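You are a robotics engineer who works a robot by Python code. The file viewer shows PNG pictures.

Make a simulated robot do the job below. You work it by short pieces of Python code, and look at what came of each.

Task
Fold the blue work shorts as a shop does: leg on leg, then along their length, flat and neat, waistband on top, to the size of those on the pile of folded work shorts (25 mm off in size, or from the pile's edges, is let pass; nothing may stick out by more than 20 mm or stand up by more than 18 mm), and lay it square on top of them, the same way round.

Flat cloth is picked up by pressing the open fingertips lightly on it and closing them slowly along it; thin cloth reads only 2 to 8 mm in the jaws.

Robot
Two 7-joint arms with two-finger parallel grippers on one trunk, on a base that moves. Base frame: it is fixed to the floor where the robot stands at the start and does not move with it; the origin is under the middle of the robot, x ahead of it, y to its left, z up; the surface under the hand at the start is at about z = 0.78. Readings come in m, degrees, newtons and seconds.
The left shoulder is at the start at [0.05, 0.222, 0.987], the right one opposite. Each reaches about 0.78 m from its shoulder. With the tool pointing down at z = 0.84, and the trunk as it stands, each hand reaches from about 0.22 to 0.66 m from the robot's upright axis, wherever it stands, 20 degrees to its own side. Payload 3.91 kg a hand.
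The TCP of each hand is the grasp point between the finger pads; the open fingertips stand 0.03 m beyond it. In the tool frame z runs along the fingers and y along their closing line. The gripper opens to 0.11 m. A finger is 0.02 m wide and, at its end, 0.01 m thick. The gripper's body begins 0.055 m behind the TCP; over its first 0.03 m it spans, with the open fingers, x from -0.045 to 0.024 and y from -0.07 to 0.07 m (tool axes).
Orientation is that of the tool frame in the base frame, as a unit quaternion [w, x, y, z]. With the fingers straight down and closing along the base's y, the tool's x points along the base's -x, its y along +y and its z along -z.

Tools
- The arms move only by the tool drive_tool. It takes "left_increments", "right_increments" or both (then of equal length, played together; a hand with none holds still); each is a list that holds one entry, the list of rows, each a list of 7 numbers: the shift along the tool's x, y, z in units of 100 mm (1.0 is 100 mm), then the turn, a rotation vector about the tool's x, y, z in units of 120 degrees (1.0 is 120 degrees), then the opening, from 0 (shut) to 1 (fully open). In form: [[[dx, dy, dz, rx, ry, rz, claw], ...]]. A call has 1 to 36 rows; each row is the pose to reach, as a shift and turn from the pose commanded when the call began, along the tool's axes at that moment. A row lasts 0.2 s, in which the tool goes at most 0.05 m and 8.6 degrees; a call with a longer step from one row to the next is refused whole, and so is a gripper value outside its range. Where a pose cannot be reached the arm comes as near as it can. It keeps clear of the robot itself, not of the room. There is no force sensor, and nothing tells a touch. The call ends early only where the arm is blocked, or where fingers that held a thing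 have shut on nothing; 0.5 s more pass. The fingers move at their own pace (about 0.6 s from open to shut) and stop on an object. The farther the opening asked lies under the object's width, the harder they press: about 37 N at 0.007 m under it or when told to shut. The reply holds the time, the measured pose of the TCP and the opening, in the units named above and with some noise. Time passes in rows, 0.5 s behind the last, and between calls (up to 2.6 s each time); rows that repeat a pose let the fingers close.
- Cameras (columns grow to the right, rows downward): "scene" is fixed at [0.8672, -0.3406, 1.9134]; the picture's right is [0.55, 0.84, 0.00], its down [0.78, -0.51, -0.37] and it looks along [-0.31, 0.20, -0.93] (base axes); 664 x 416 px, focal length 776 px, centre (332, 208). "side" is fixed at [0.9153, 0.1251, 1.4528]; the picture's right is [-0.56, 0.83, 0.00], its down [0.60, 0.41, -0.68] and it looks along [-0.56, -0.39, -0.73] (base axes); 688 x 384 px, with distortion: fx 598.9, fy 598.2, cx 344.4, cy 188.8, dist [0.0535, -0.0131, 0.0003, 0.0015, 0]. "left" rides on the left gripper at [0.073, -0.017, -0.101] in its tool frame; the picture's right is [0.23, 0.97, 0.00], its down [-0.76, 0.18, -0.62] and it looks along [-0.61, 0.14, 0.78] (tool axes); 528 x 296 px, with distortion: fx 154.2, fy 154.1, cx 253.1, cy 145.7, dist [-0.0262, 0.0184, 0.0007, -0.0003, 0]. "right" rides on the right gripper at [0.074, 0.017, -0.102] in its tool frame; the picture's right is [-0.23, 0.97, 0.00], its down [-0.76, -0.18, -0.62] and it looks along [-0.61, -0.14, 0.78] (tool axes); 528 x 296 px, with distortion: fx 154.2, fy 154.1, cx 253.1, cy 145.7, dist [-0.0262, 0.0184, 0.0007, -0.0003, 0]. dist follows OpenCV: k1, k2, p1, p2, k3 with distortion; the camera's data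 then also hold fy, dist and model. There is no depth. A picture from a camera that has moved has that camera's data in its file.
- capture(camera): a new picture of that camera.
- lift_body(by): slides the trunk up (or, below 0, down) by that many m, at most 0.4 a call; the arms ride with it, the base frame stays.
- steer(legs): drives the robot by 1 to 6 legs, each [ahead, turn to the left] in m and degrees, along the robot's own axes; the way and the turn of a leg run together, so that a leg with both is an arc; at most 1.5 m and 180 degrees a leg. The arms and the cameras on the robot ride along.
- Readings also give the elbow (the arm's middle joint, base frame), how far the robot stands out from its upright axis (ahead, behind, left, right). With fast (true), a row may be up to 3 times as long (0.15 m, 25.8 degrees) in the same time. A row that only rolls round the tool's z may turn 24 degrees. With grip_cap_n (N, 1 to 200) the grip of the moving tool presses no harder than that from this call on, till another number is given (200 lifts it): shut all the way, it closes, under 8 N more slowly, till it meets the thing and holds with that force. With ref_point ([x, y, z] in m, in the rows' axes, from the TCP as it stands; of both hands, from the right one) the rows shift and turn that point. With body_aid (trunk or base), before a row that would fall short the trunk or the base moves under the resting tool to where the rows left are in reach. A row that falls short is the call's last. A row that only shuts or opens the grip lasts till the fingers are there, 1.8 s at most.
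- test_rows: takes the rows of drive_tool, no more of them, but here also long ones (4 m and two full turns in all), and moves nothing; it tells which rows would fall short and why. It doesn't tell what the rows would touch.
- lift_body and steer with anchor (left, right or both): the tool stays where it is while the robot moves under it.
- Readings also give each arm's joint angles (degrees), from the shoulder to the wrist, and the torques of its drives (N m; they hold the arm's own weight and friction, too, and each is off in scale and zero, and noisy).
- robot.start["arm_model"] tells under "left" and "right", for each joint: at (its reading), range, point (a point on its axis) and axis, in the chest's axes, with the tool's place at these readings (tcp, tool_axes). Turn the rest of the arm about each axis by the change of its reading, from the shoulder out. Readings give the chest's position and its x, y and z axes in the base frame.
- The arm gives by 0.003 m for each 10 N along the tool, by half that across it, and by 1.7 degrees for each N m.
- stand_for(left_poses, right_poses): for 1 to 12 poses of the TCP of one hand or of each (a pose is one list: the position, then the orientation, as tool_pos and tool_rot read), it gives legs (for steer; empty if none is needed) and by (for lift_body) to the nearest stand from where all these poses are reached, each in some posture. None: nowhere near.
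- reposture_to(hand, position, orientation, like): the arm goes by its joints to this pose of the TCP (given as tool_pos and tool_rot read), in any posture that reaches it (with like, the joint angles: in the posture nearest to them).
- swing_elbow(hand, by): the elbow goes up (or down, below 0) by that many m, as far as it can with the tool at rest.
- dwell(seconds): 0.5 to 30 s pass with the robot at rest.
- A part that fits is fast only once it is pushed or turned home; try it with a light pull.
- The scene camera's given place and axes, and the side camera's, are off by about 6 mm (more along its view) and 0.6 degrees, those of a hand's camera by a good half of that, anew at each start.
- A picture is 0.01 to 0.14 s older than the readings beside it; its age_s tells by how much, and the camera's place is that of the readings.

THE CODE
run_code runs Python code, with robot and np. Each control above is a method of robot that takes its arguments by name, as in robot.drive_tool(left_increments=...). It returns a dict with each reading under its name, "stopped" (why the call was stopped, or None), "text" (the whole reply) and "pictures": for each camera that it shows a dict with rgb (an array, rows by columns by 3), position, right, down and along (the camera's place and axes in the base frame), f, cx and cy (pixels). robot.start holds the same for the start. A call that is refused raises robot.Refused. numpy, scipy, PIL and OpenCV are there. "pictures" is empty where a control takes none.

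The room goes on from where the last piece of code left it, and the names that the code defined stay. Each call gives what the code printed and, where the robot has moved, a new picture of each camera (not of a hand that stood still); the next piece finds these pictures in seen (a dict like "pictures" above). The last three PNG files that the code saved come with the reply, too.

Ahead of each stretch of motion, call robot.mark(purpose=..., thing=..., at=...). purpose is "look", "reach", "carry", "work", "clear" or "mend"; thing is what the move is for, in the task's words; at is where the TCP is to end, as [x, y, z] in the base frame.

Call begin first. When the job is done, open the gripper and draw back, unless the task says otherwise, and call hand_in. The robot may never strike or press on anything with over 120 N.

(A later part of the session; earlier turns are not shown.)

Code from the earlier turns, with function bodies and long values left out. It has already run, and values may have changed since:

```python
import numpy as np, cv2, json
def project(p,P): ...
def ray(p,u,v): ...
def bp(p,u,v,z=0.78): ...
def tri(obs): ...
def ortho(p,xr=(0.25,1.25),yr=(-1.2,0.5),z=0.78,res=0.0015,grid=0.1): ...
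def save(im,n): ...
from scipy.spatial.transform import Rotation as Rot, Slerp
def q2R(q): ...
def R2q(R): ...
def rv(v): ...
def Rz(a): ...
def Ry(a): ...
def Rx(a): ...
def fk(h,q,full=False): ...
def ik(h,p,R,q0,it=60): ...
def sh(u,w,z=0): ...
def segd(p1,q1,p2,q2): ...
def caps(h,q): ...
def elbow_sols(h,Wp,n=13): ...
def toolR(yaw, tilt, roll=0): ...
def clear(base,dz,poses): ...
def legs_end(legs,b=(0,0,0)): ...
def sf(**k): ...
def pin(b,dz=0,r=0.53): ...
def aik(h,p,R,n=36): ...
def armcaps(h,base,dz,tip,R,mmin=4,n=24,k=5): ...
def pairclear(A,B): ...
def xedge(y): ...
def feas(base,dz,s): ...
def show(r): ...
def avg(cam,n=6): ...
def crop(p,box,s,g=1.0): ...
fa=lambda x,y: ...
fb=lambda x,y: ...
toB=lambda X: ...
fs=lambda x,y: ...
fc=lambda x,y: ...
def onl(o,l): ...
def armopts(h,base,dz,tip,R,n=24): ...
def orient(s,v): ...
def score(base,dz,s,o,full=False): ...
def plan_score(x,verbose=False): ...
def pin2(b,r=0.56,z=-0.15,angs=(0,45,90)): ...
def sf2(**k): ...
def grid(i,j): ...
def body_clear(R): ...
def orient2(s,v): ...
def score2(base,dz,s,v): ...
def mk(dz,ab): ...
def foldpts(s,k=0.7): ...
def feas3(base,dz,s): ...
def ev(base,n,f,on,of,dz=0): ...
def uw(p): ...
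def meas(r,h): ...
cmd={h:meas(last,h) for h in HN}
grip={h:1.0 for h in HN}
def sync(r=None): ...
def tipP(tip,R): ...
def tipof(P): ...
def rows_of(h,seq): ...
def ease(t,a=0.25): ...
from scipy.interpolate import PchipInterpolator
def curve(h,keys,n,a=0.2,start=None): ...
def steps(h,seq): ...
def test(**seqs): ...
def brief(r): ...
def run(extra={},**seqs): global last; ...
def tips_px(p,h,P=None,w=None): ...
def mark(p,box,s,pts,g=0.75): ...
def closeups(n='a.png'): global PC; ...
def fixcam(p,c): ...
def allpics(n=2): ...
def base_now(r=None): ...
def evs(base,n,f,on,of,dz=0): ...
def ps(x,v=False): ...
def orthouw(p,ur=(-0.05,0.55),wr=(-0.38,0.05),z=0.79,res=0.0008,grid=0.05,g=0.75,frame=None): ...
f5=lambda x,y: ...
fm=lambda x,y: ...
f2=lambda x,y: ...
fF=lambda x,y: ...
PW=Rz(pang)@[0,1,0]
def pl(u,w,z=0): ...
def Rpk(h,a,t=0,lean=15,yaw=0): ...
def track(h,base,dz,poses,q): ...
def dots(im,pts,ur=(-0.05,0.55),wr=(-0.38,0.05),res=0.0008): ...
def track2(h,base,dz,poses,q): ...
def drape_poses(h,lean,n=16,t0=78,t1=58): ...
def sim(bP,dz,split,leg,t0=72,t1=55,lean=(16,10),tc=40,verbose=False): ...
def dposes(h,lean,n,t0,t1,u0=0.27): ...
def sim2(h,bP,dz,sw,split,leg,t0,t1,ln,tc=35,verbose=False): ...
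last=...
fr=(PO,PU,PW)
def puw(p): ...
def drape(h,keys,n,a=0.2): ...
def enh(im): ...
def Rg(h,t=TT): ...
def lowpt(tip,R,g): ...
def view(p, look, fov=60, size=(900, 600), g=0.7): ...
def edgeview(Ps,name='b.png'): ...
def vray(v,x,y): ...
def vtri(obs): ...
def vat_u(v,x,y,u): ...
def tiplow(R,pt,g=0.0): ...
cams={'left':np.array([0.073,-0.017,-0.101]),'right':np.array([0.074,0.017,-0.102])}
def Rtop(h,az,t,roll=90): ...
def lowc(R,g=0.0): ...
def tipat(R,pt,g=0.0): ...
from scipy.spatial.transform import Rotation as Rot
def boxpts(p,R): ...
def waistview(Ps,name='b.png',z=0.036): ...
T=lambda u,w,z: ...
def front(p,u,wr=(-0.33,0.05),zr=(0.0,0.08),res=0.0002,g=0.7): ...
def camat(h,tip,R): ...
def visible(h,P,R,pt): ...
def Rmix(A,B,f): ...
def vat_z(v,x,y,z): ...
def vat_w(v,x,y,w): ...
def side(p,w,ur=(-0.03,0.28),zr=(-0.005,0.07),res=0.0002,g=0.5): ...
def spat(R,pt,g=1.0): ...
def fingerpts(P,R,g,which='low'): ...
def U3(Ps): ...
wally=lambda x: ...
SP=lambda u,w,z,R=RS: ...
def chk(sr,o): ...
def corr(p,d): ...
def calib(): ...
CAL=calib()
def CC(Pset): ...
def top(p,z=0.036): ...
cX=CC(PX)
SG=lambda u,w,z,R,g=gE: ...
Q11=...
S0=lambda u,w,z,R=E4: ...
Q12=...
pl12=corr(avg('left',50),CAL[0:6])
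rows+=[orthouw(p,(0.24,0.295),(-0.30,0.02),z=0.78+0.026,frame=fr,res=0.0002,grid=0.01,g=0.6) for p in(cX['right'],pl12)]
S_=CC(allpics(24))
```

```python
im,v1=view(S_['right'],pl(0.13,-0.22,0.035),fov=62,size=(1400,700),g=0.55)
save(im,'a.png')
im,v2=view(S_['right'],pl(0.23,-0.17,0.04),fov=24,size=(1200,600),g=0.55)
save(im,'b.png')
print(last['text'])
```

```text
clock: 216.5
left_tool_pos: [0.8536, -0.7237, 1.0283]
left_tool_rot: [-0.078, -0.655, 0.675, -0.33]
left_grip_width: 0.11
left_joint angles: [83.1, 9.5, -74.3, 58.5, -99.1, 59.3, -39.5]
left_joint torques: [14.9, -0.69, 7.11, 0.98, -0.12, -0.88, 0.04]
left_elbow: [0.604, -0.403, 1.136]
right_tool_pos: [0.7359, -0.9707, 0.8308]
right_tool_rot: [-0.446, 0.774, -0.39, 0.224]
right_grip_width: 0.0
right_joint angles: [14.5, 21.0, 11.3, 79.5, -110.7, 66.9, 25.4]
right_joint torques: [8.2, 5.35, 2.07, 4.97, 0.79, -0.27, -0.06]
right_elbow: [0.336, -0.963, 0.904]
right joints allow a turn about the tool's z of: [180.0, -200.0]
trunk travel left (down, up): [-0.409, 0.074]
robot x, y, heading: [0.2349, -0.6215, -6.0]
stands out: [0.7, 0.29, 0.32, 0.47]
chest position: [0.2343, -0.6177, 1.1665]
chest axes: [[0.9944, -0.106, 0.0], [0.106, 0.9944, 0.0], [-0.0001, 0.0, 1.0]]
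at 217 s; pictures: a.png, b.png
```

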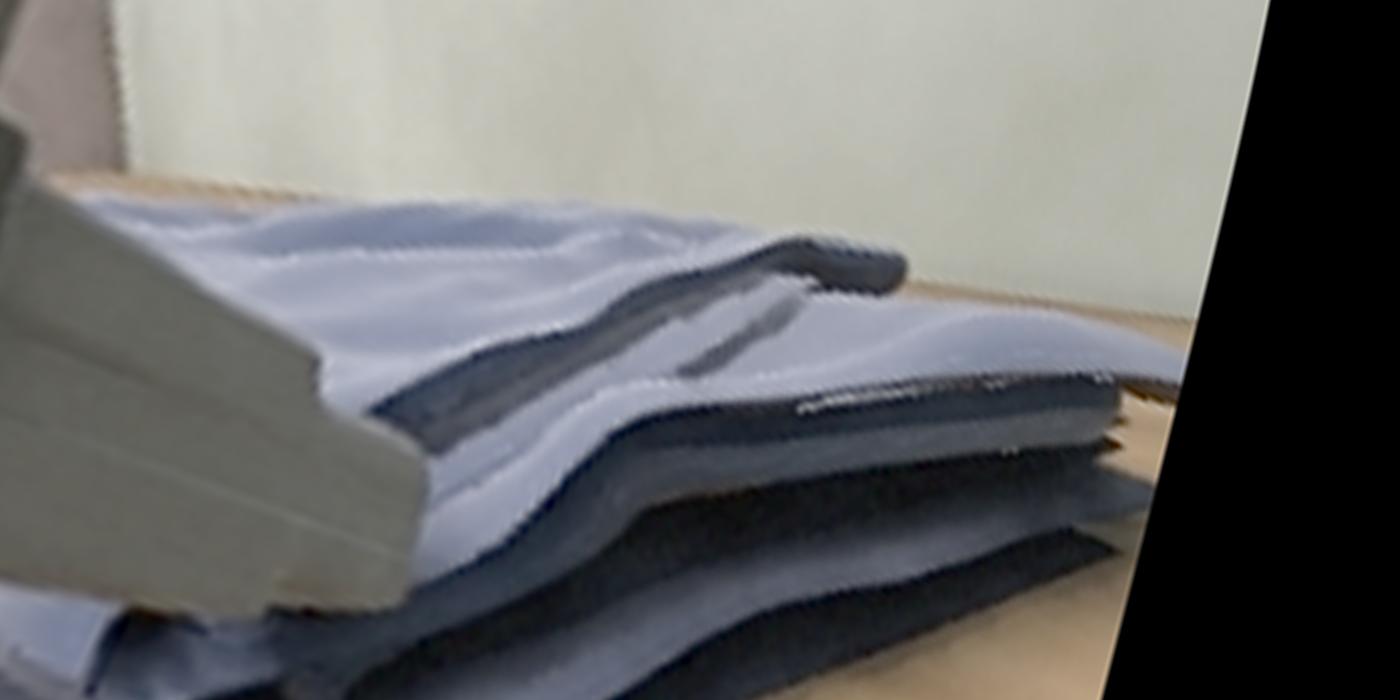

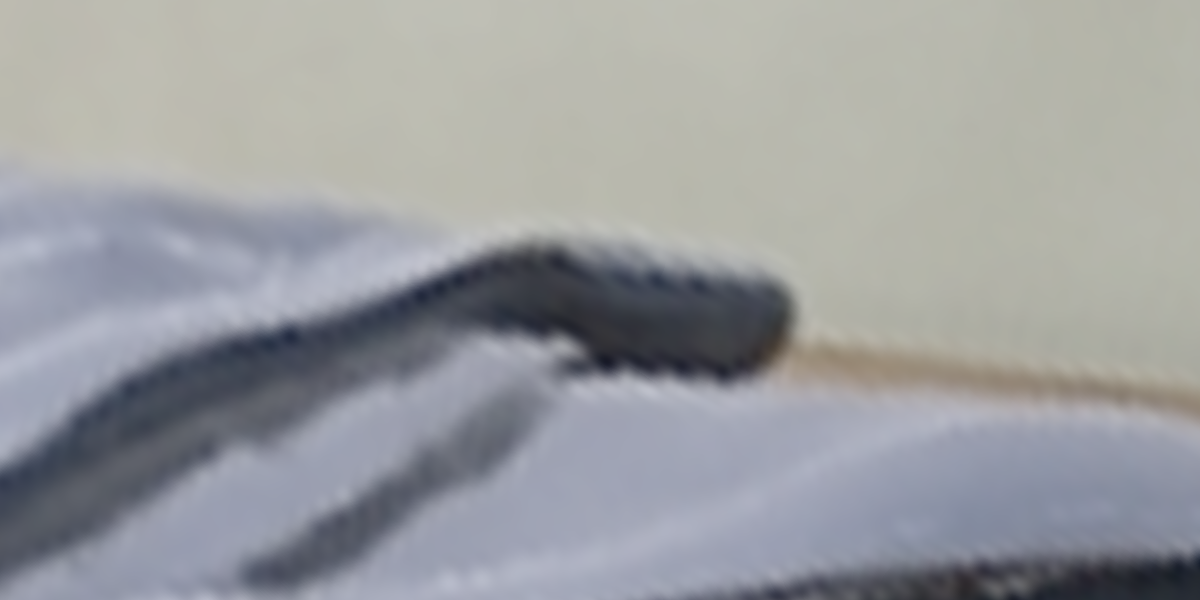

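```python
def lowcurve(h,keys,n,a=0.2,start=None):
    "keys: (t, lowest-edge point, R, grip)"
    R0=cmd[h][1]; g0=grip[h]
    s=start or (tipof(cmd[h])+lowc(R0,g0),R0,g0)
    ks=[(0,)+tuple(s)]+list(keys); T=[k[0] for k in ks]
    tt=np.arange(1,n+1)/n; tt=np.clip(ease(tt,a) if a else tt,0,1)*T[-1]
    P=PchipInterpolator(T,np.array([k[1] for k in ks]))(tt)
    Rs=Slerp(T,Rot.from_matrix([k[2] for k in ks]))(tt).as_matrix()
    G=np.interp(tt,T,[k[3] for k in ks])
    return [tipP(tipat(R,p,g),R)+(float(g),) for p,R,g in zip(P,Rs,G)]
print(puw(tipof(cmd['right'])+lowc(cmd['right'][1],0)))
RP=Rtop('right',12,81,180)
R0=cmd['right'][1]
sr=lowcurve('right',[(1,pl(0.024,-0.270,0.056),Rmix(R0,RP,0.12),0.0),(3,pl(0.075,-0.275,0.074),Rmix(R0,RP,0.85),0.9),(3.8,pl(0.092,-0.274,0.058),RP,1.0),(5,pl(0.090,-0.274,0.031),RP,1.0)],16)
qr=np.array(last['right_joint angles'],float)
o,q=track2('right',base_now(),0.18,[(tipof(s[:2]),s[1]) for s in sr],qr)
chk(sr,o); t=test(right=sr)
# reach at the waistband with both fingertips
for az in (0,8):
  for tl in (46,50,54,58):
    R=Rtop('right',az,tl,90)
    o,_=track2('right',base_now(),0.18,[(tipat(R,pl(0.248,-0.10,0.031),0.65),R)],np.array([50,20,10,40,-110,60,-30.]))
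    print(az,tl,o)
```

```text
[ 0.021 -0.268  0.027]
fing maxw -0.257 minz 0.029 body z over cloth 0.019 cam-wall 0.093 wrist-wall 0.118 ([14, 21, 12, 80, -111, 67, 25], [0.34, -0.96, 0.9], 44, np.float64(0.0))
fing maxw -0.257 minz 0.036 body z over cloth 0.025 cam-wall 0.093 wrist-wall 0.118 ([14, 21, 12, 81, -111, 67, 26], [0.33, -0.96, 0.9], 44, np.float64(0.0))
fing maxw -0.258 minz 0.046 body z over cloth 0.034 cam-wall 0.092 wrist-wall 0.119 ([14, 21, 12, 83, -111, 67, 28], [0.33, -0.96, 0.9], 44, np.float64(0.0))
fing maxw -0.259 minz 0.055 body z over cloth 0.041 cam-wall 0.092 wrist-wall 0.120 ([14, 21, 13, 84, -111, 66, 29], [0.33, -0.96, 0.9], 44, np.float64(0.0))
fing maxw -0.260 minz 0.061 body z over cloth 0.049 cam-wall 0.096 wrist-wall 0.127 ([13, 19, 14, 86, -112, 64, 31], [0.33, -0.96, 0.9], 42, np.float64(0.0))
fing maxw -0.261 minz 0.065 body z over cloth 0.058 cam-wall 0.099 wrist-wall 0.134 ([14, 18, 14, 87, -113, 61, 32], [0.34, -0.95, 0.9], 41, np.float64(0.0))
fing maxw -0.262 minz 0.070 body z over cloth 0.066 cam-wall 0.102 wrist-wall 0.141 ([15, 16, 15, 88, -114, 58, 33], [0.34, -0.94, 0.9], 39, np.float64(0.0))
fing maxw -0.263 minz 0.072 body z over cloth 0.073 cam-wall 0.105 wrist-wall 0.148 ([16, 14, 15, 87, -115, 55, 33], [0.35, -0.93, 0.9], 37, np.float64(0.0))
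fing maxw -0.264 minz 0.073 body z over cloth 0.080 cam-wall 0.108 wrist-wall 0.156 ([17, 12, 15, 87, -116, 52, 33], [0.35, -0.92, 0.9], 35, np.float64(0.0))
fing maxw -0.265 minz 0.069 body z over cloth 0.078 cam-wall 0.111 wrist-wall 0.161 ([18, 10, 16, 86, -115, 49, 32], [0.36, -0.91, 0.9], 33, np.float64(0.0))
fing maxw -0.264 minz 0.059 body z over cloth 0.069 cam-wall 0.114 wrist-wall 0.166 ([18, 9, 16, 83, -114, 46, 29], [0.36, -0.91, 0.89], 32, np.float64(0.0))
fing maxw -0.264 minz 0.050 body z over cloth 0.061 cam-wall 0.115 wrist-wall 0.168 ([18, 8, 16, 82, -113, 45, 26], [0.36, -0.9, 0.89], 31, np.float64(0.0))
fing maxw -0.264 minz 0.042 body z over cloth 0.052 cam-wall 0.115 wrist-wall 0.168 ([18, 8, 16, 81, -111, 44, 24], [0.36, -0.9, 0.89], 31, np.float64(0.0))
fing maxw -0.264 minz 0.035 body z over cloth 0.045 cam-wall 0.115 wrist-wall 0.168 ([17, 8, 16, 80, -110, 44, 23], [0.36, -0.9, 0.89], 31, np.float64(0.0))
fing maxw -0.264 minz 0.030 body z over cloth 0.041 cam-wall 0.115 wrist-wall 0.168 ([17, 8, 16, 79, -109, 44, 21], [0.36, -0.9, 0.89], 31, np.float64(0.0))
fing maxw -0.264 minz 0.029 body z over cloth 0.039 cam-wall 0.115 wrist-wall 0.168 ([17, 8, 17, 79, -109, 44, 21], [0.36, -0.9, 0.89], 31, np.float64(0.0))
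{'right': (np.float64(0.018), np.float64(4.1))}
every row is in reach
0 46 [([67, -9, -32, 8, -159, 28, 7], [0.54, -0.81, 1.07], 5, np.float64(0.003))]
0 50 [([61, -5, -37, 20, -161, 29, 14], [0.53, -0.83, 1.04], 3, np.float64(0.0))]
0 54 [([58, -2, -46, 27, -162, 26, 24], [0.52, -0.85, 1.02], 2, np.float64(0.0))]
0 58 [([60, 3, -66, 31, -162, 22, 44], [0.52, -0.87, 1.02], 2, np.float64(0.0))]
8 46 [([67, -8, -18, 8, -155, 29, -15], [0.54, -0.82, 1.07], 6, np.float64(0.004))]
8 50 [([61, -7, -17, 17, -157, 29, -14], [0.53, -0.83, 1.04], 7, np.float64(0.0))]
8 54 [([55, -6, -15, 26, -159, 27, -15], [0.52, -0.84, 1.01], 5, np.float64(0.0))]
8 58 [([52, -6, -13, 30, -158, 24, -18], [0.51, -0.84, 1.0], 6, np.float64(0.0))]
at 217 s; pictures: scene, side
```

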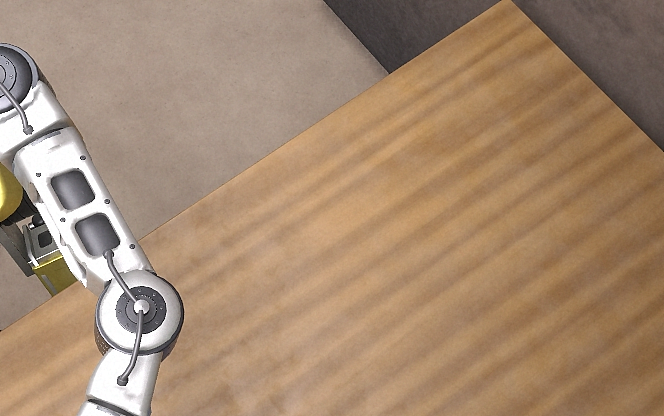

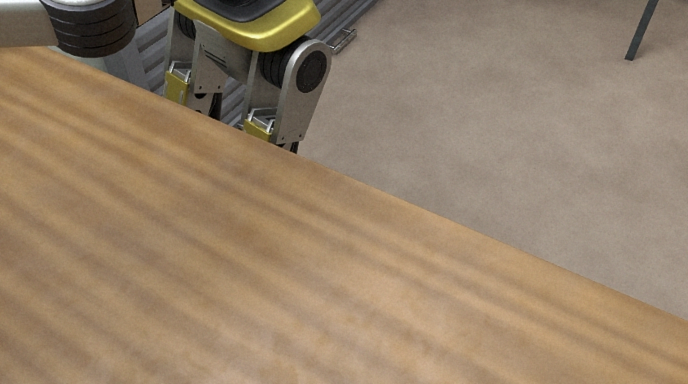

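```python
sr=lowcurve('right',[(1,pl(0.024,-0.270,0.056),Rmix(R0,RP,0.12),0.0),(3,pl(0.075,-0.273,0.072),Rmix(R0,RP,0.85),0.9),(3.8,pl(0.094,-0.270,0.058),RP,1.0),(5,pl(0.092,-0.270,0.031),RP,1.0)],14)
t=test(right=sr)
if 'every row' in t['text']:
    robot.mark(purpose='work',thing='blue work shorts: pat the ruck on the side edge flat',at=list(map(float,sr[-1][0])))
    r=run(right=sr)
    S1=CC(allpics(16))
    save(top(S1['left']),'a.png')
    im,v1=view(S1['right'],pl(0.11,-0.22,0.035),fov=80,size=(1400,700),g=0.55); save(im,'b.png')
    print(r['right_joint torques'])
```

```text
{'right': (np.float64(0.019), np.float64(4.7))}
every row is in reach
t 219.7 stopped: None base [0.2349, -0.6215, -6.0] chest [0.2343, -0.6176, 1.1665]
  left tip [ 0.8634 -0.74    1.0052] err mm [-0.   0.4  0.2] deg 0.1 w 0.11 q [83.1, 9.5, -74.3, 58.5, -99.1, 59.3, -39.5] tq [14.89, -0.65, 7.29, 0.87, -0.11, -0.89, 0.07] elbow [0.604, -0.403, 1.136]
  right tip [ 0.8337 -0.9516  0.8759] err mm [1.1 0.  0.8] deg 0.2 w 0.1099 q [17.3, 7.7, 15.7, 79.2, -110.1, 43.0, 22.1] tq [8.52, 2.8, 0.49, 5.22, 0.51, -0.2, -0.02] elbow [0.361, -0.9, 0.891]
   right joints allow a turn about the tool's z of : [170.0, -200.0]
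[8.52, 2.8, 0.49, 5.22, 0.51, -0.2, -0.02]
at 220 s; pictures: scene, right, side, a.png, b.png
```

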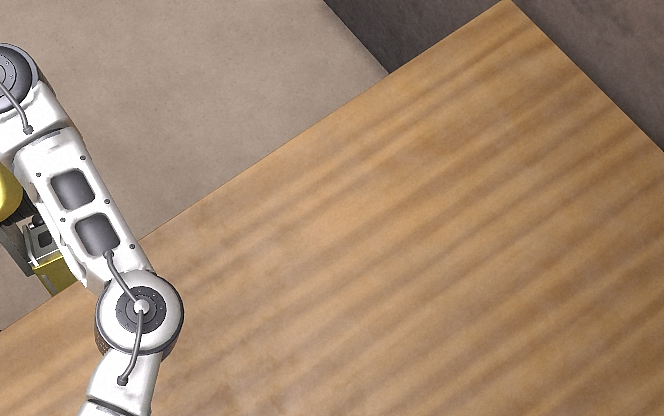

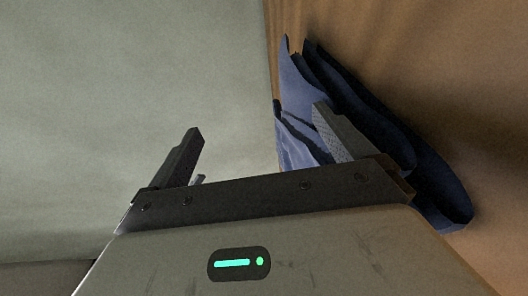

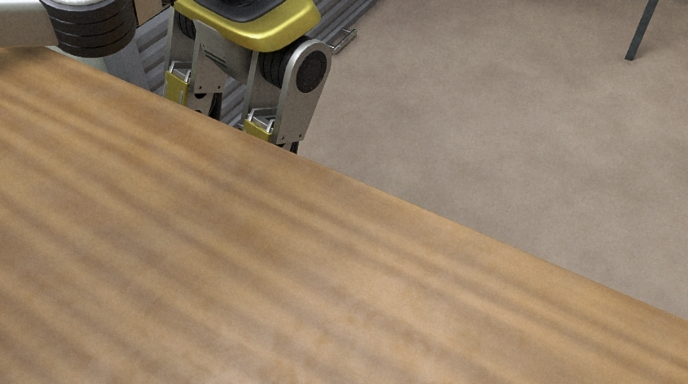

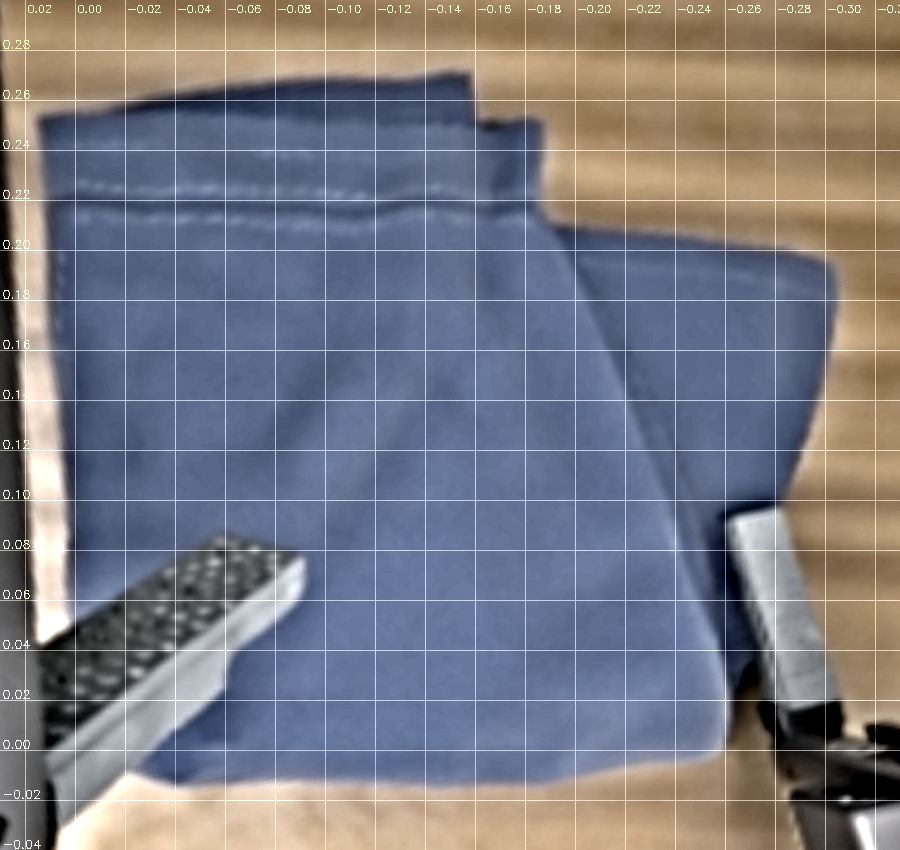

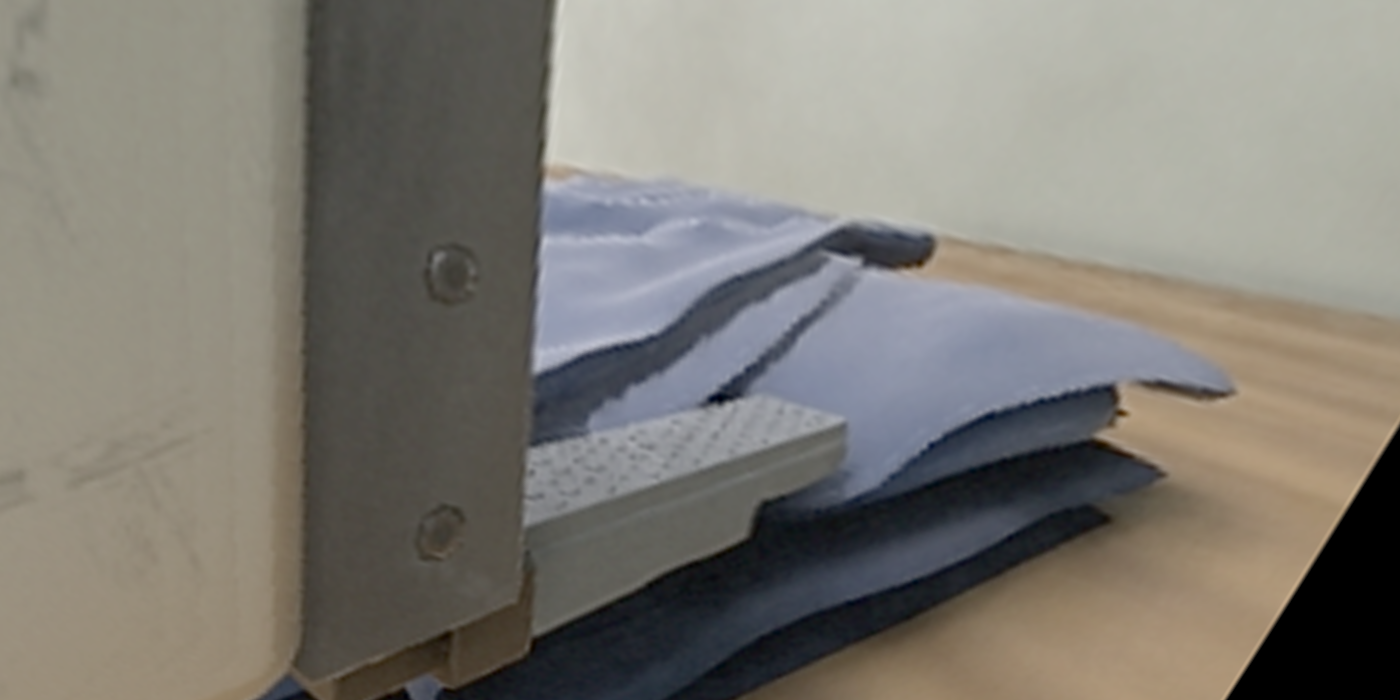

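```python
RW=Rtop('right',5,52,90); gW=0.70
R0=cmd['right'][1]
def tipW(u,w,z,R=None): 
    R=RW if R is None else R
    return tipat(R,pl(u,w,z),gW)
t0=tipof(cmd['right'])
sr=curve('right',[(1,t0+[0,0,0.035],Rmix(R0,RW,0.06),1.0),(3.2,tipW(0.17,-0.16,0.105),Rmix(R0,RW,0.72),0.78),(4.3,tipW(0.222,-0.102,0.068),RW,gW),(5.4,tipW(0.226,-0.0985,0.033),RW,gW)],21)
sl=curve('left',[(1,tipof(cmd['left'])+0.045*PW+[0,0,0.035],cmd['left'][1],1.0)],10); sl=sl+[sl[-1]]*11
qr=np.array(last['right_joint angles'],float)
o,q=track2('right',base_now(),0.18,[(tipof(s[:2]),s[1]) for s in sr],qr)
chk(sr,o); t=test(right=sr,left=sl)
# gap between the hands
def handpts(h,s):
    p,R,g=s; P=[fingerpts(p,R,g,'low'),fingerpts(p,R,g,'up'),boxpts(p,R),[p+R@cams[h]],[p-R[:,2]*d for d in(0.12,0.16,0.2,0.25)]]
    return np.vstack(P)
from scipy.spatial.distance import cdist
print([round(cdist(handpts('left',a),handpts('right',b)).min(),3) for a,b in zip(sl,sr)])
print(puw(sr[-1][0]+sr[-1][1]@cams['right']))
```

```text
fing maxw -0.260 minz 0.031 body z over cloth 0.041 cam-wall 0.118 wrist-wall 0.171 ([17, 8, 16, 79, -110, 43, 22], [0.36, -0.9, 0.89], 31, np.float64(0.0))
fing maxw -0.261 minz 0.036 body z over cloth 0.047 cam-wall 0.118 wrist-wall 0.171 ([17, 8, 15, 80, -111, 44, 23], [0.36, -0.9, 0.89], 31, np.float64(0.0))
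fing maxw -0.262 minz 0.046 body z over cloth 0.056 cam-wall 0.118 wrist-wall 0.170 ([17, 9, 15, 82, -113, 44, 25], [0.36, -0.9, 0.89], 32, np.float64(0.0))
fing maxw -0.263 minz 0.057 body z over cloth 0.067 cam-wall 0.117 wrist-wall 0.169 ([18, 9, 15, 84, -115, 45, 27], [0.36, -0.91, 0.89], 32, np.float64(0.0))
fing maxw -0.265 minz 0.064 body z over cloth 0.073 cam-wall 0.116 wrist-wall 0.168 ([18, 10, 14, 85, -116, 46, 28], [0.36, -0.91, 0.9], 33, np.float64(0.0))
fing maxw -0.269 minz 0.066 body z over cloth 0.074 cam-wall 0.117 wrist-wall 0.168 ([19, 12, 12, 85, -118, 47, 25], [0.37, -0.92, 0.9], 35, np.float64(0.0))
fing maxw -0.266 minz 0.069 body z over cloth 0.074 cam-wall 0.127 wrist-wall 0.175 ([20, 14, 8, 85, -121, 48, 22], [0.37, -0.93, 0.9], 37, np.float64(0.0))
fing maxw -0.257 minz 0.072 body z over cloth 0.076 cam-wall 0.145 wrist-wall 0.190 ([22, 14, 4, 84, -126, 49, 20], [0.38, -0.93, 0.91], 37, np.float64(0.0))
fing maxw -0.244 minz 0.075 body z over cloth 0.079 cam-wall 0.170 wrist-wall 0.210 ([25, 14, 0, 83, -131, 49, 19], [0.39, -0.93, 0.91], 33, np.float64(0.0))
fing maxw -0.228 minz 0.078 body z over cloth 0.084 cam-wall 0.199 wrist-wall 0.235 ([28, 13, -5, 82, -137, 49, 17], [0.41, -0.93, 0.92], 27, np.float64(0.0))
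fing maxw -0.211 minz 0.081 body z over cloth 0.089 cam-wall 0.230 wrist-wall 0.260 ([32, 12, -10, 79, -143, 50, 16], [0.42, -0.92, 0.93], 21, np.float64(0.0))
fing maxw -0.196 minz 0.084 body z over cloth 0.095 cam-wall 0.261 wrist-wall 0.285 ([35, 11, -14, 76, -149, 50, 14], [0.44, -0.91, 0.94], 15, np.float64(0.0))
fing maxw -0.178 minz 0.083 body z over cloth 0.097 cam-wall 0.293 wrist-wall 0.312 ([39, 9, -18, 70, -154, 49, 12], [0.45, -0.9, 0.95], 10, np.float64(0.0))
fing maxw -0.158 minz 0.077 body z over cloth 0.095 cam-wall 0.328 wrist-wall 0.341 ([43, 5, -23, 62, -158, 47, 10], [0.47, -0.89, 0.96], 6, np.float64(0.0))
fing maxw -0.143 minz 0.071 body z over cloth 0.093 cam-wall 0.357 wrist-wall 0.365 ([47, 3, -27, 54, -162, 44, 8], [0.49, -0.87, 0.98], 2, np.float64(0.0))
fing maxw -0.045 minz 0.063 body z over cloth 0.087 cam-wall 0.368 wrist-wall 0.373 ([49, 3, -31, 50, -162, 42, 9], [0.49, -0.87, 0.98], 2, np.float64(0.0))
fing maxw -0.044 minz 0.052 body z over cloth 0.077 cam-wall 0.370 wrist-wall 0.374 ([49, 2, -32, 48, -162, 40, 9], [0.5, -0.87, 0.99], 2, np.float64(0.0))
fing maxw -0.043 minz 0.044 body z over cloth 0.068 cam-wall 0.370 wrist-wall 0.375 ([49, 2, -32, 45, -162, 38, 8], [0.5, -0.87, 0.99], 2, np.float64(0.0))
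fing maxw -0.043 minz 0.038 body z over cloth 0.063 cam-wall 0.371 wrist-wall 0.375 ([49, 1, -32, 44, -162, 37, 8], [0.5, -0.86, 0.99], 2, np.float64(0.0))
fing maxw -0.043 minz 0.034 body z over cloth 0.059 cam-wall 0.371 wrist-wall 0.375 ([50, 1, -32, 43, -162, 36, 8], [0.5, -0.86, 0.99], 2, np.float64(0.0))
fing maxw -0.043 minz 0.033 body z over cloth 0.058 cam-wall 0.371 wrist-wall 0.375 ([50, 1, -32, 43, -162, 36, 8], [0.5, -0.86, 0.99], 2, np.float64(0.0))
{'right': (np.float64(0.032), np.float64(8.8)), 'left': (np.float64(0.007), np.float64(0.0))}
every row is in reach
[np.float64(0.187), np.float64(0.19), np.float64(0.193), np.float64(0.197), np.float64(0.201), np.float64(0.198), np.float64(0.188), np.float64(0.173), np.float64(0.156), np.float64(0.137), np.float64(0.122), np.float64(0.104), np.float64(0.082), np.float64(0.062), np.float64(0.063), np.float64(0.07), np.float64(0.079), np.float64(0.086), np.float64(0.091), np.float64(0.095), np.float64(0.096)]
[ 0.1754 -0.12    0.1805]
at 220 s; pictures: scene, side
```

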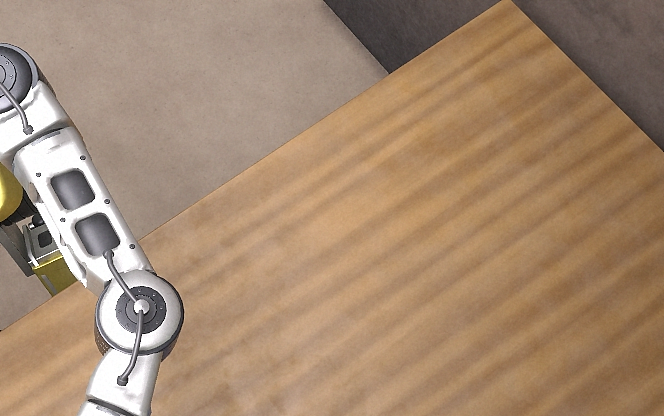

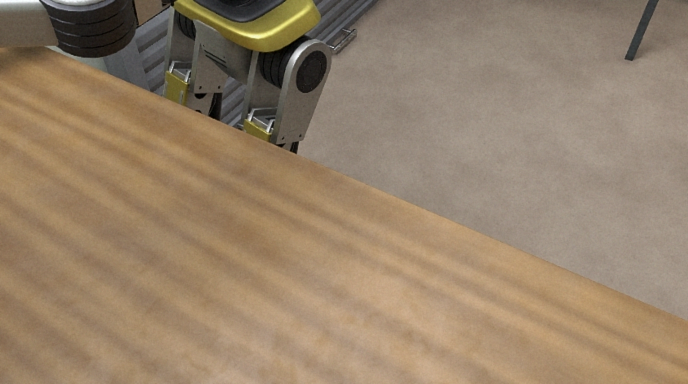

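```python
sr=curve('right',[(1,t0+[0,0,0.035],Rmix(R0,RW,0.08),1.0),(3.3,tipW(0.175,-0.165,0.10),Rmix(R0,RW,0.72),0.78),(4.5,tipW(0.222,-0.102,0.066),RW,gW),(5.5,tipW(0.226,-0.0985,0.033),RW,gW)],22)
sl=curve('left',[(1,tipof(cmd['left'])+0.075*PW+[0,0,0.06],cmd['left'][1],1.0)],11); sl=sl+[sl[-1]]*11
t=test(right=sr,left=sl)
gaps=[round(cdist(handpts('left',a),handpts('right',b)).min(),3) for a,b in zip(sl,sr)]; print(min(gaps))
if 'every row' in t['text'] and steps('right',sr)[1]<=8.6 and min(gaps)>0.09:
    robot.mark(purpose='reach',thing='blue work shorts: upper waistband',at=list(map(float,sr[-1][0])))
    r=run(right=sr,left=sl)
    S2=CC(allpics(16))
    save(top(S2['left']),'a.png')
    save(enh(orthouw(S2['right'],(0.15,0.31),(-0.23,0.04),z=0.78+0.034,frame=fr,res=0.00025,grid=0.01)),'b.png')
```

```text
{'right': (np.float64(0.028), np.float64(7.9)), 'left': (np.float64(0.011), np.float64(0.0))}
every row is in reach
0.101
t 225.0 stopped: None base [0.2349, -0.6215, -6.0] chest [0.2342, -0.6176, 1.1675]
  left tip [ 0.8565 -0.6659  1.0656] err mm [-0.8 -0.2  0.6] deg 0.1 w 0.11 q [86.9, 22.0, -70.6, 70.0, -94.5, 66.7, -39.8] tq [14.55, -0.3, 7.66, 0.53, -0.1, -0.87, 0.04] elbow [0.599, -0.338, 1.159]
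  right tip [ 0.949  -0.7713  0.8216] err mm [0.5 0.3 0.7] deg 0.3 w 0.0754 q [52.2, 4.1, -42.9, 42.4, -156.8, 34.1, 15.1] tq [14.16, -1.36, 2.07, 4.05, -0.19, -0.46, -0.02] elbow [0.503, -0.877, 0.996]
   left joints allow a turn about the tool's z of : [130.0, -210.0]
   right joints allow a turn about the tool's z of : [170.0, -270.0]
at 225 s; pictures: scene, right, left, side, a.png, b.png
```

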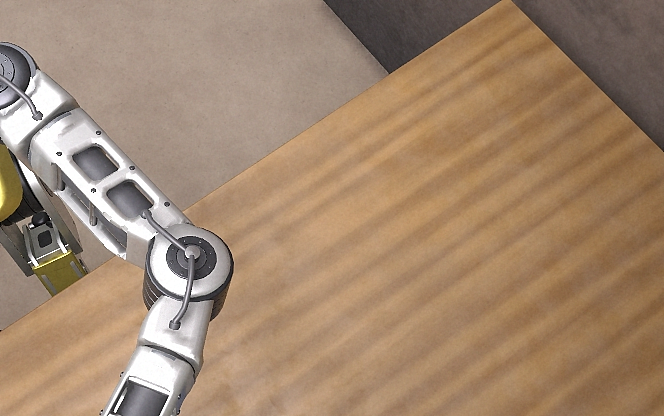

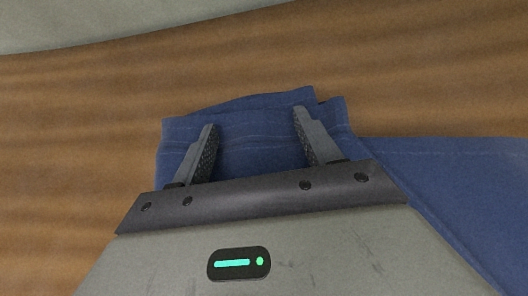

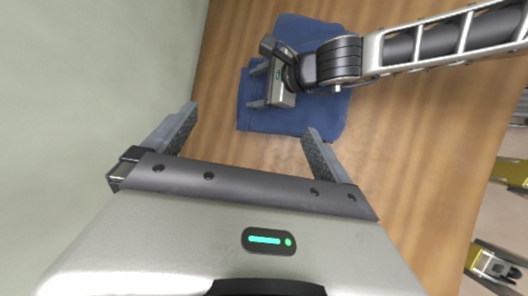

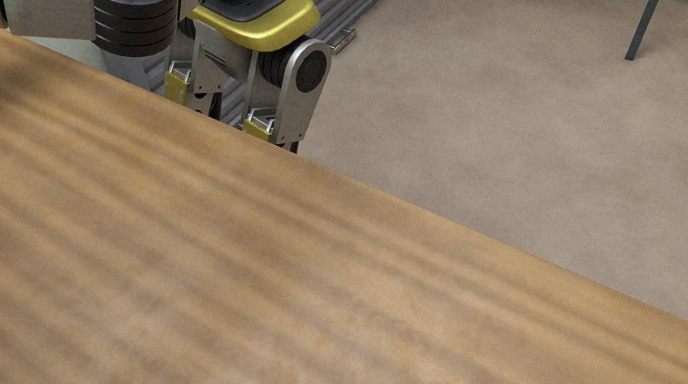

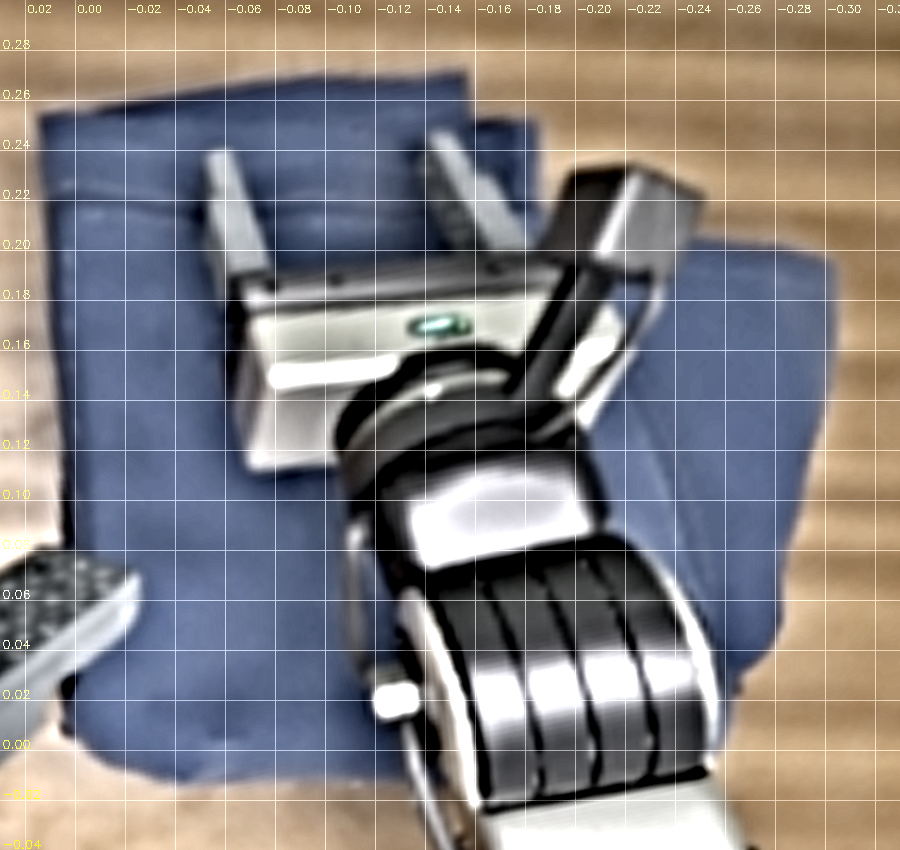

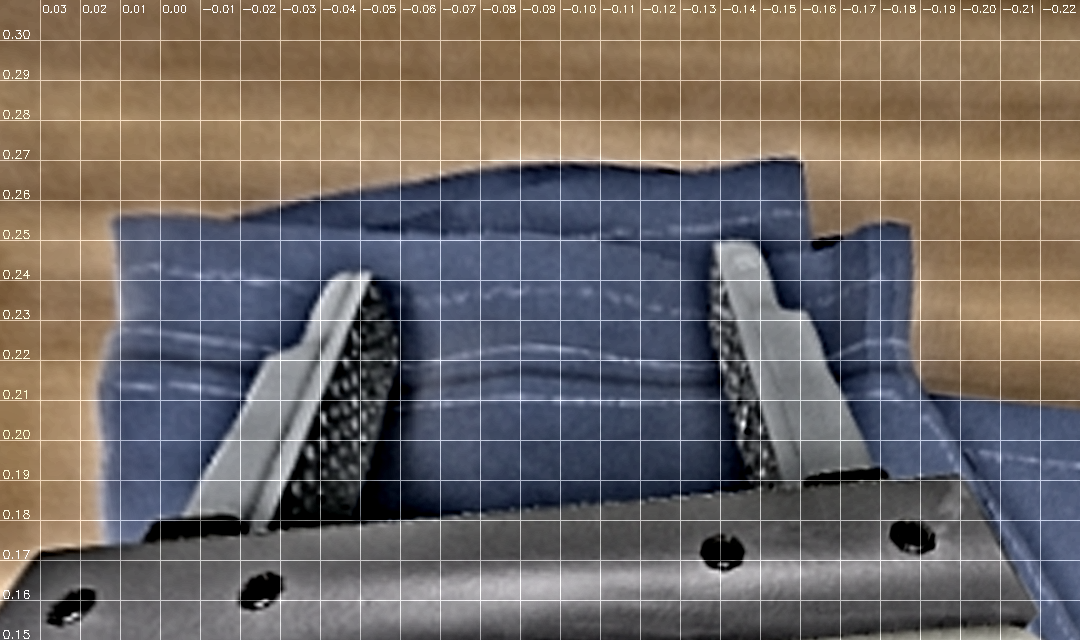

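```python
def wb(p): return enh(orthouw(p,(0.19,0.30),(-0.23,0.04),z=0.78+0.034,frame=fr,res=0.00025,grid=0.01))
sr=curve('right',[(0.3,tipW(0.2265,-0.0985,0.0315),RW,gW),(1,tipW(0.235,-0.0985,0.0315),RW,gW)],4)
t=test(right=sr)
if 'every row' in t['text']:
    robot.mark(purpose='work',thing='blue work shorts: smooth the top layer out to the waistband',at=list(map(float,sr[-1][0])))
    r=run(right=sr)
    S3=CC(allpics(16))
    save(top(S3['left']),'a.png')
    save(np.vstack([wb(S2['right']),wb(S3['right'])]),'b.png')
```

```text
{'right': (np.float64(0.004), np.float64(0.0))}
every row is in reach
t 226.9 stopped: None base [0.2349, -0.6215, -6.0] chest [0.2342, -0.6176, 1.1675]
  left tip [ 0.8565 -0.6659  1.0657] err mm [-0.8 -0.2  0.7] deg 0.1 w 0.11 q [86.9, 22.0, -70.6, 70.0, -94.5, 66.7, -39.8] tq [14.33, -0.4, 7.71, 0.63, -0.08, -0.89, 0.06] elbow [0.599, -0.338, 1.159]
  right tip [ 0.9575 -0.7706  0.8198] err mm [0.2 0.3 0.5] deg 0.2 w 0.0749 q [54.7, 2.0, -43.1, 36.2, -154.7, 31.6, 12.5] tq [13.71, -1.1, 2.04, 3.96, -0.09, -0.61, -0.04] elbow [0.511, -0.867, 1.007]
   right joints allow a turn about the tool's z of : [170.0, -250.0]
at 227 s; pictures: scene, right, side, a.png, b.png
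```

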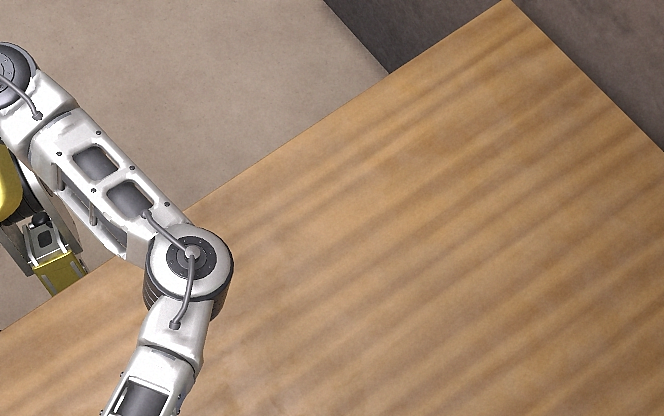

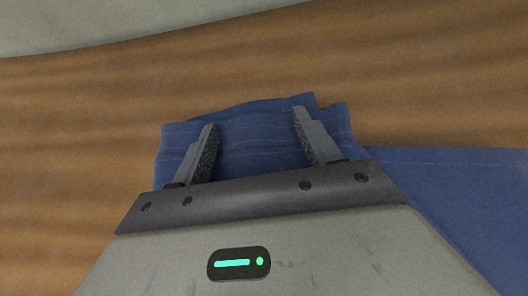

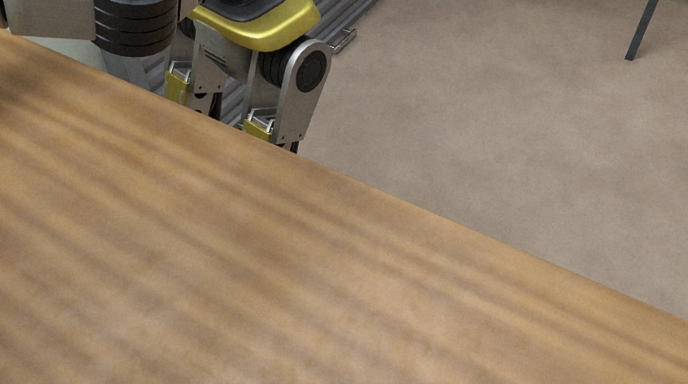

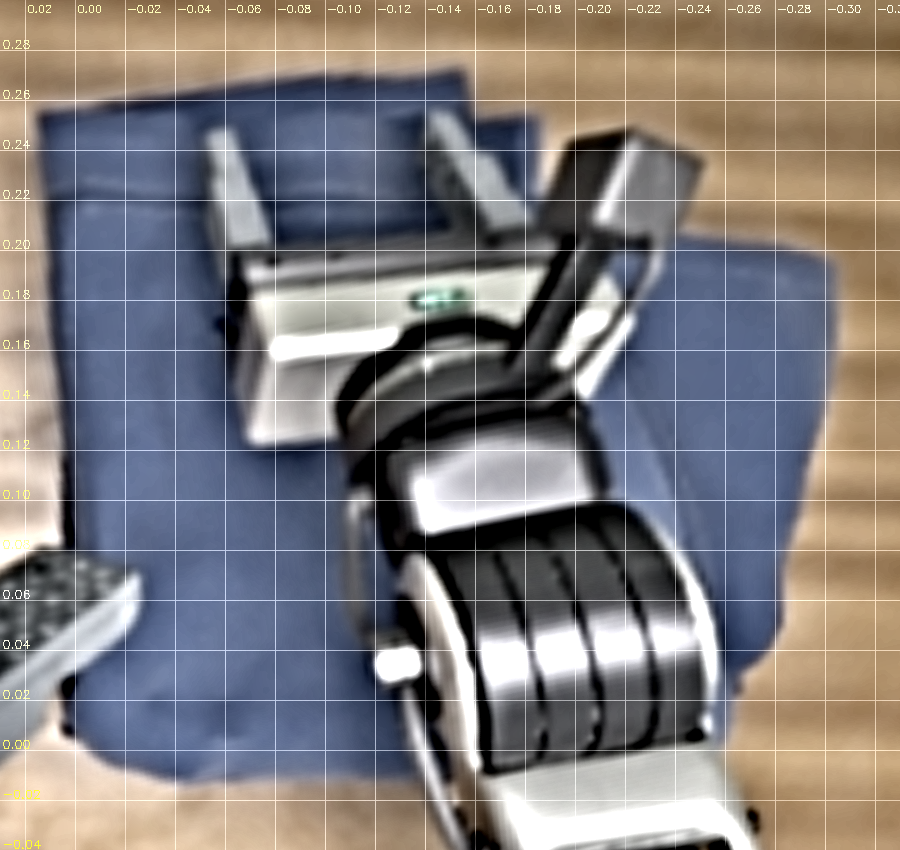

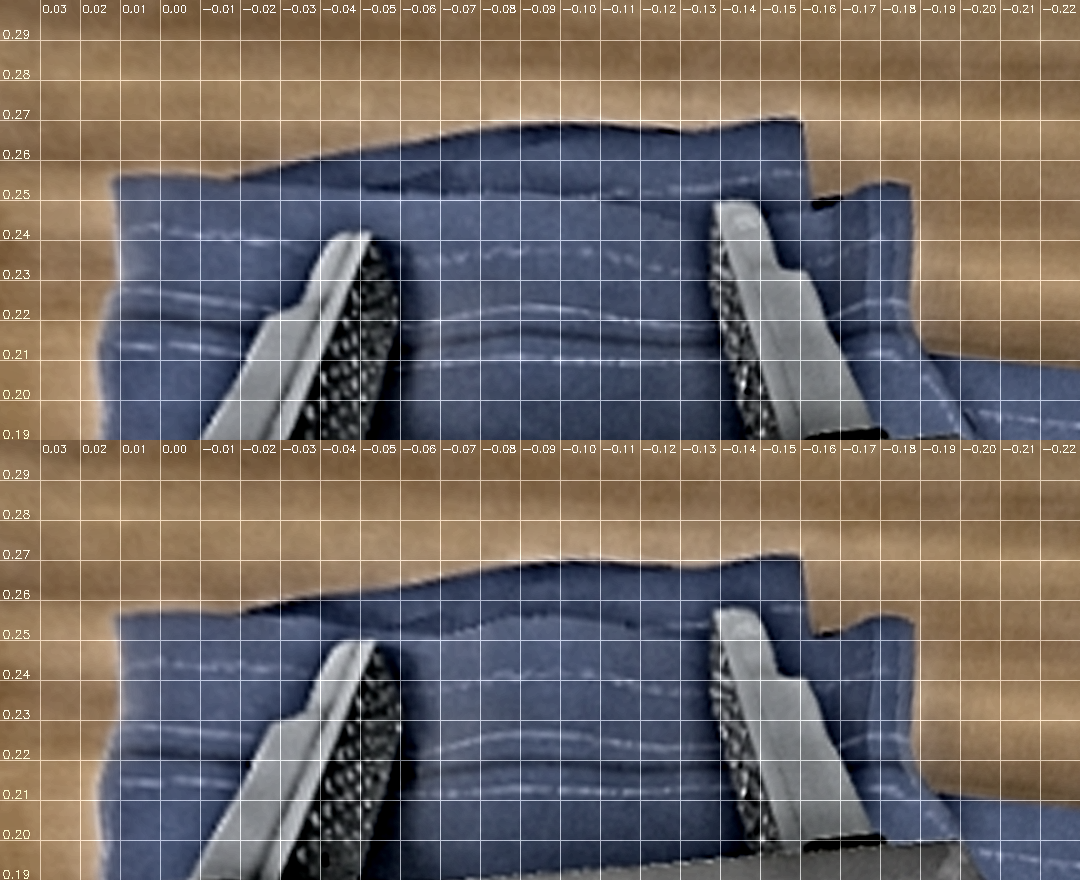

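```python
sr=curve('right',[(0.45,tipW(0.235,-0.0985,0.026),RW,gW),(1,tipW(0.243,-0.0985,0.026),RW,gW)],5)
t=test(right=sr)
if 'every row' in t['text']:
    robot.mark(purpose='work',thing='blue work shorts: smooth the top layer out to the waistband',at=list(map(float,sr[-1][0])))
    r=run(right=sr)
    S4=CC(allpics(16))
    save(top(S4['left']),'a.png')
    save(np.vstack([wb(S3['right']),wb(S4['right'])]),'b.png')
```

```text
{'right': (np.float64(0.004), np.float64(0.0))}
every row is in reach
t 228.5 stopped: None base [0.2349, -0.6215, -6.0] chest [0.2342, -0.6176, 1.1675]
  left tip [ 0.8566 -0.6659  1.0657] err mm [-0.7 -0.2  0.7] deg 0.1 w 0.11 q [86.9, 22.0, -70.6, 70.0, -94.5, 66.7, -39.8] tq [14.5, -0.37, 7.53, 0.61, -0.09, -0.89, 0.05] elbow [0.599, -0.338, 1.159]
  right tip [ 0.9656 -0.77    0.8147] err mm [0.2 0.2 0.7] deg 0.3 w 0.0747 q [57.4, -0.8, -43.0, 27.6, -150.9, 27.0, 8.0] tq [13.6, -0.28, 1.62, 4.08, -0.04, -0.44, -0.02] elbow [0.519, -0.854, 1.02]
   right joints allow a turn about the tool's z of : [170.0, -210.0]
at 229 s; pictures: scene, right, side, a.png, b.png
```

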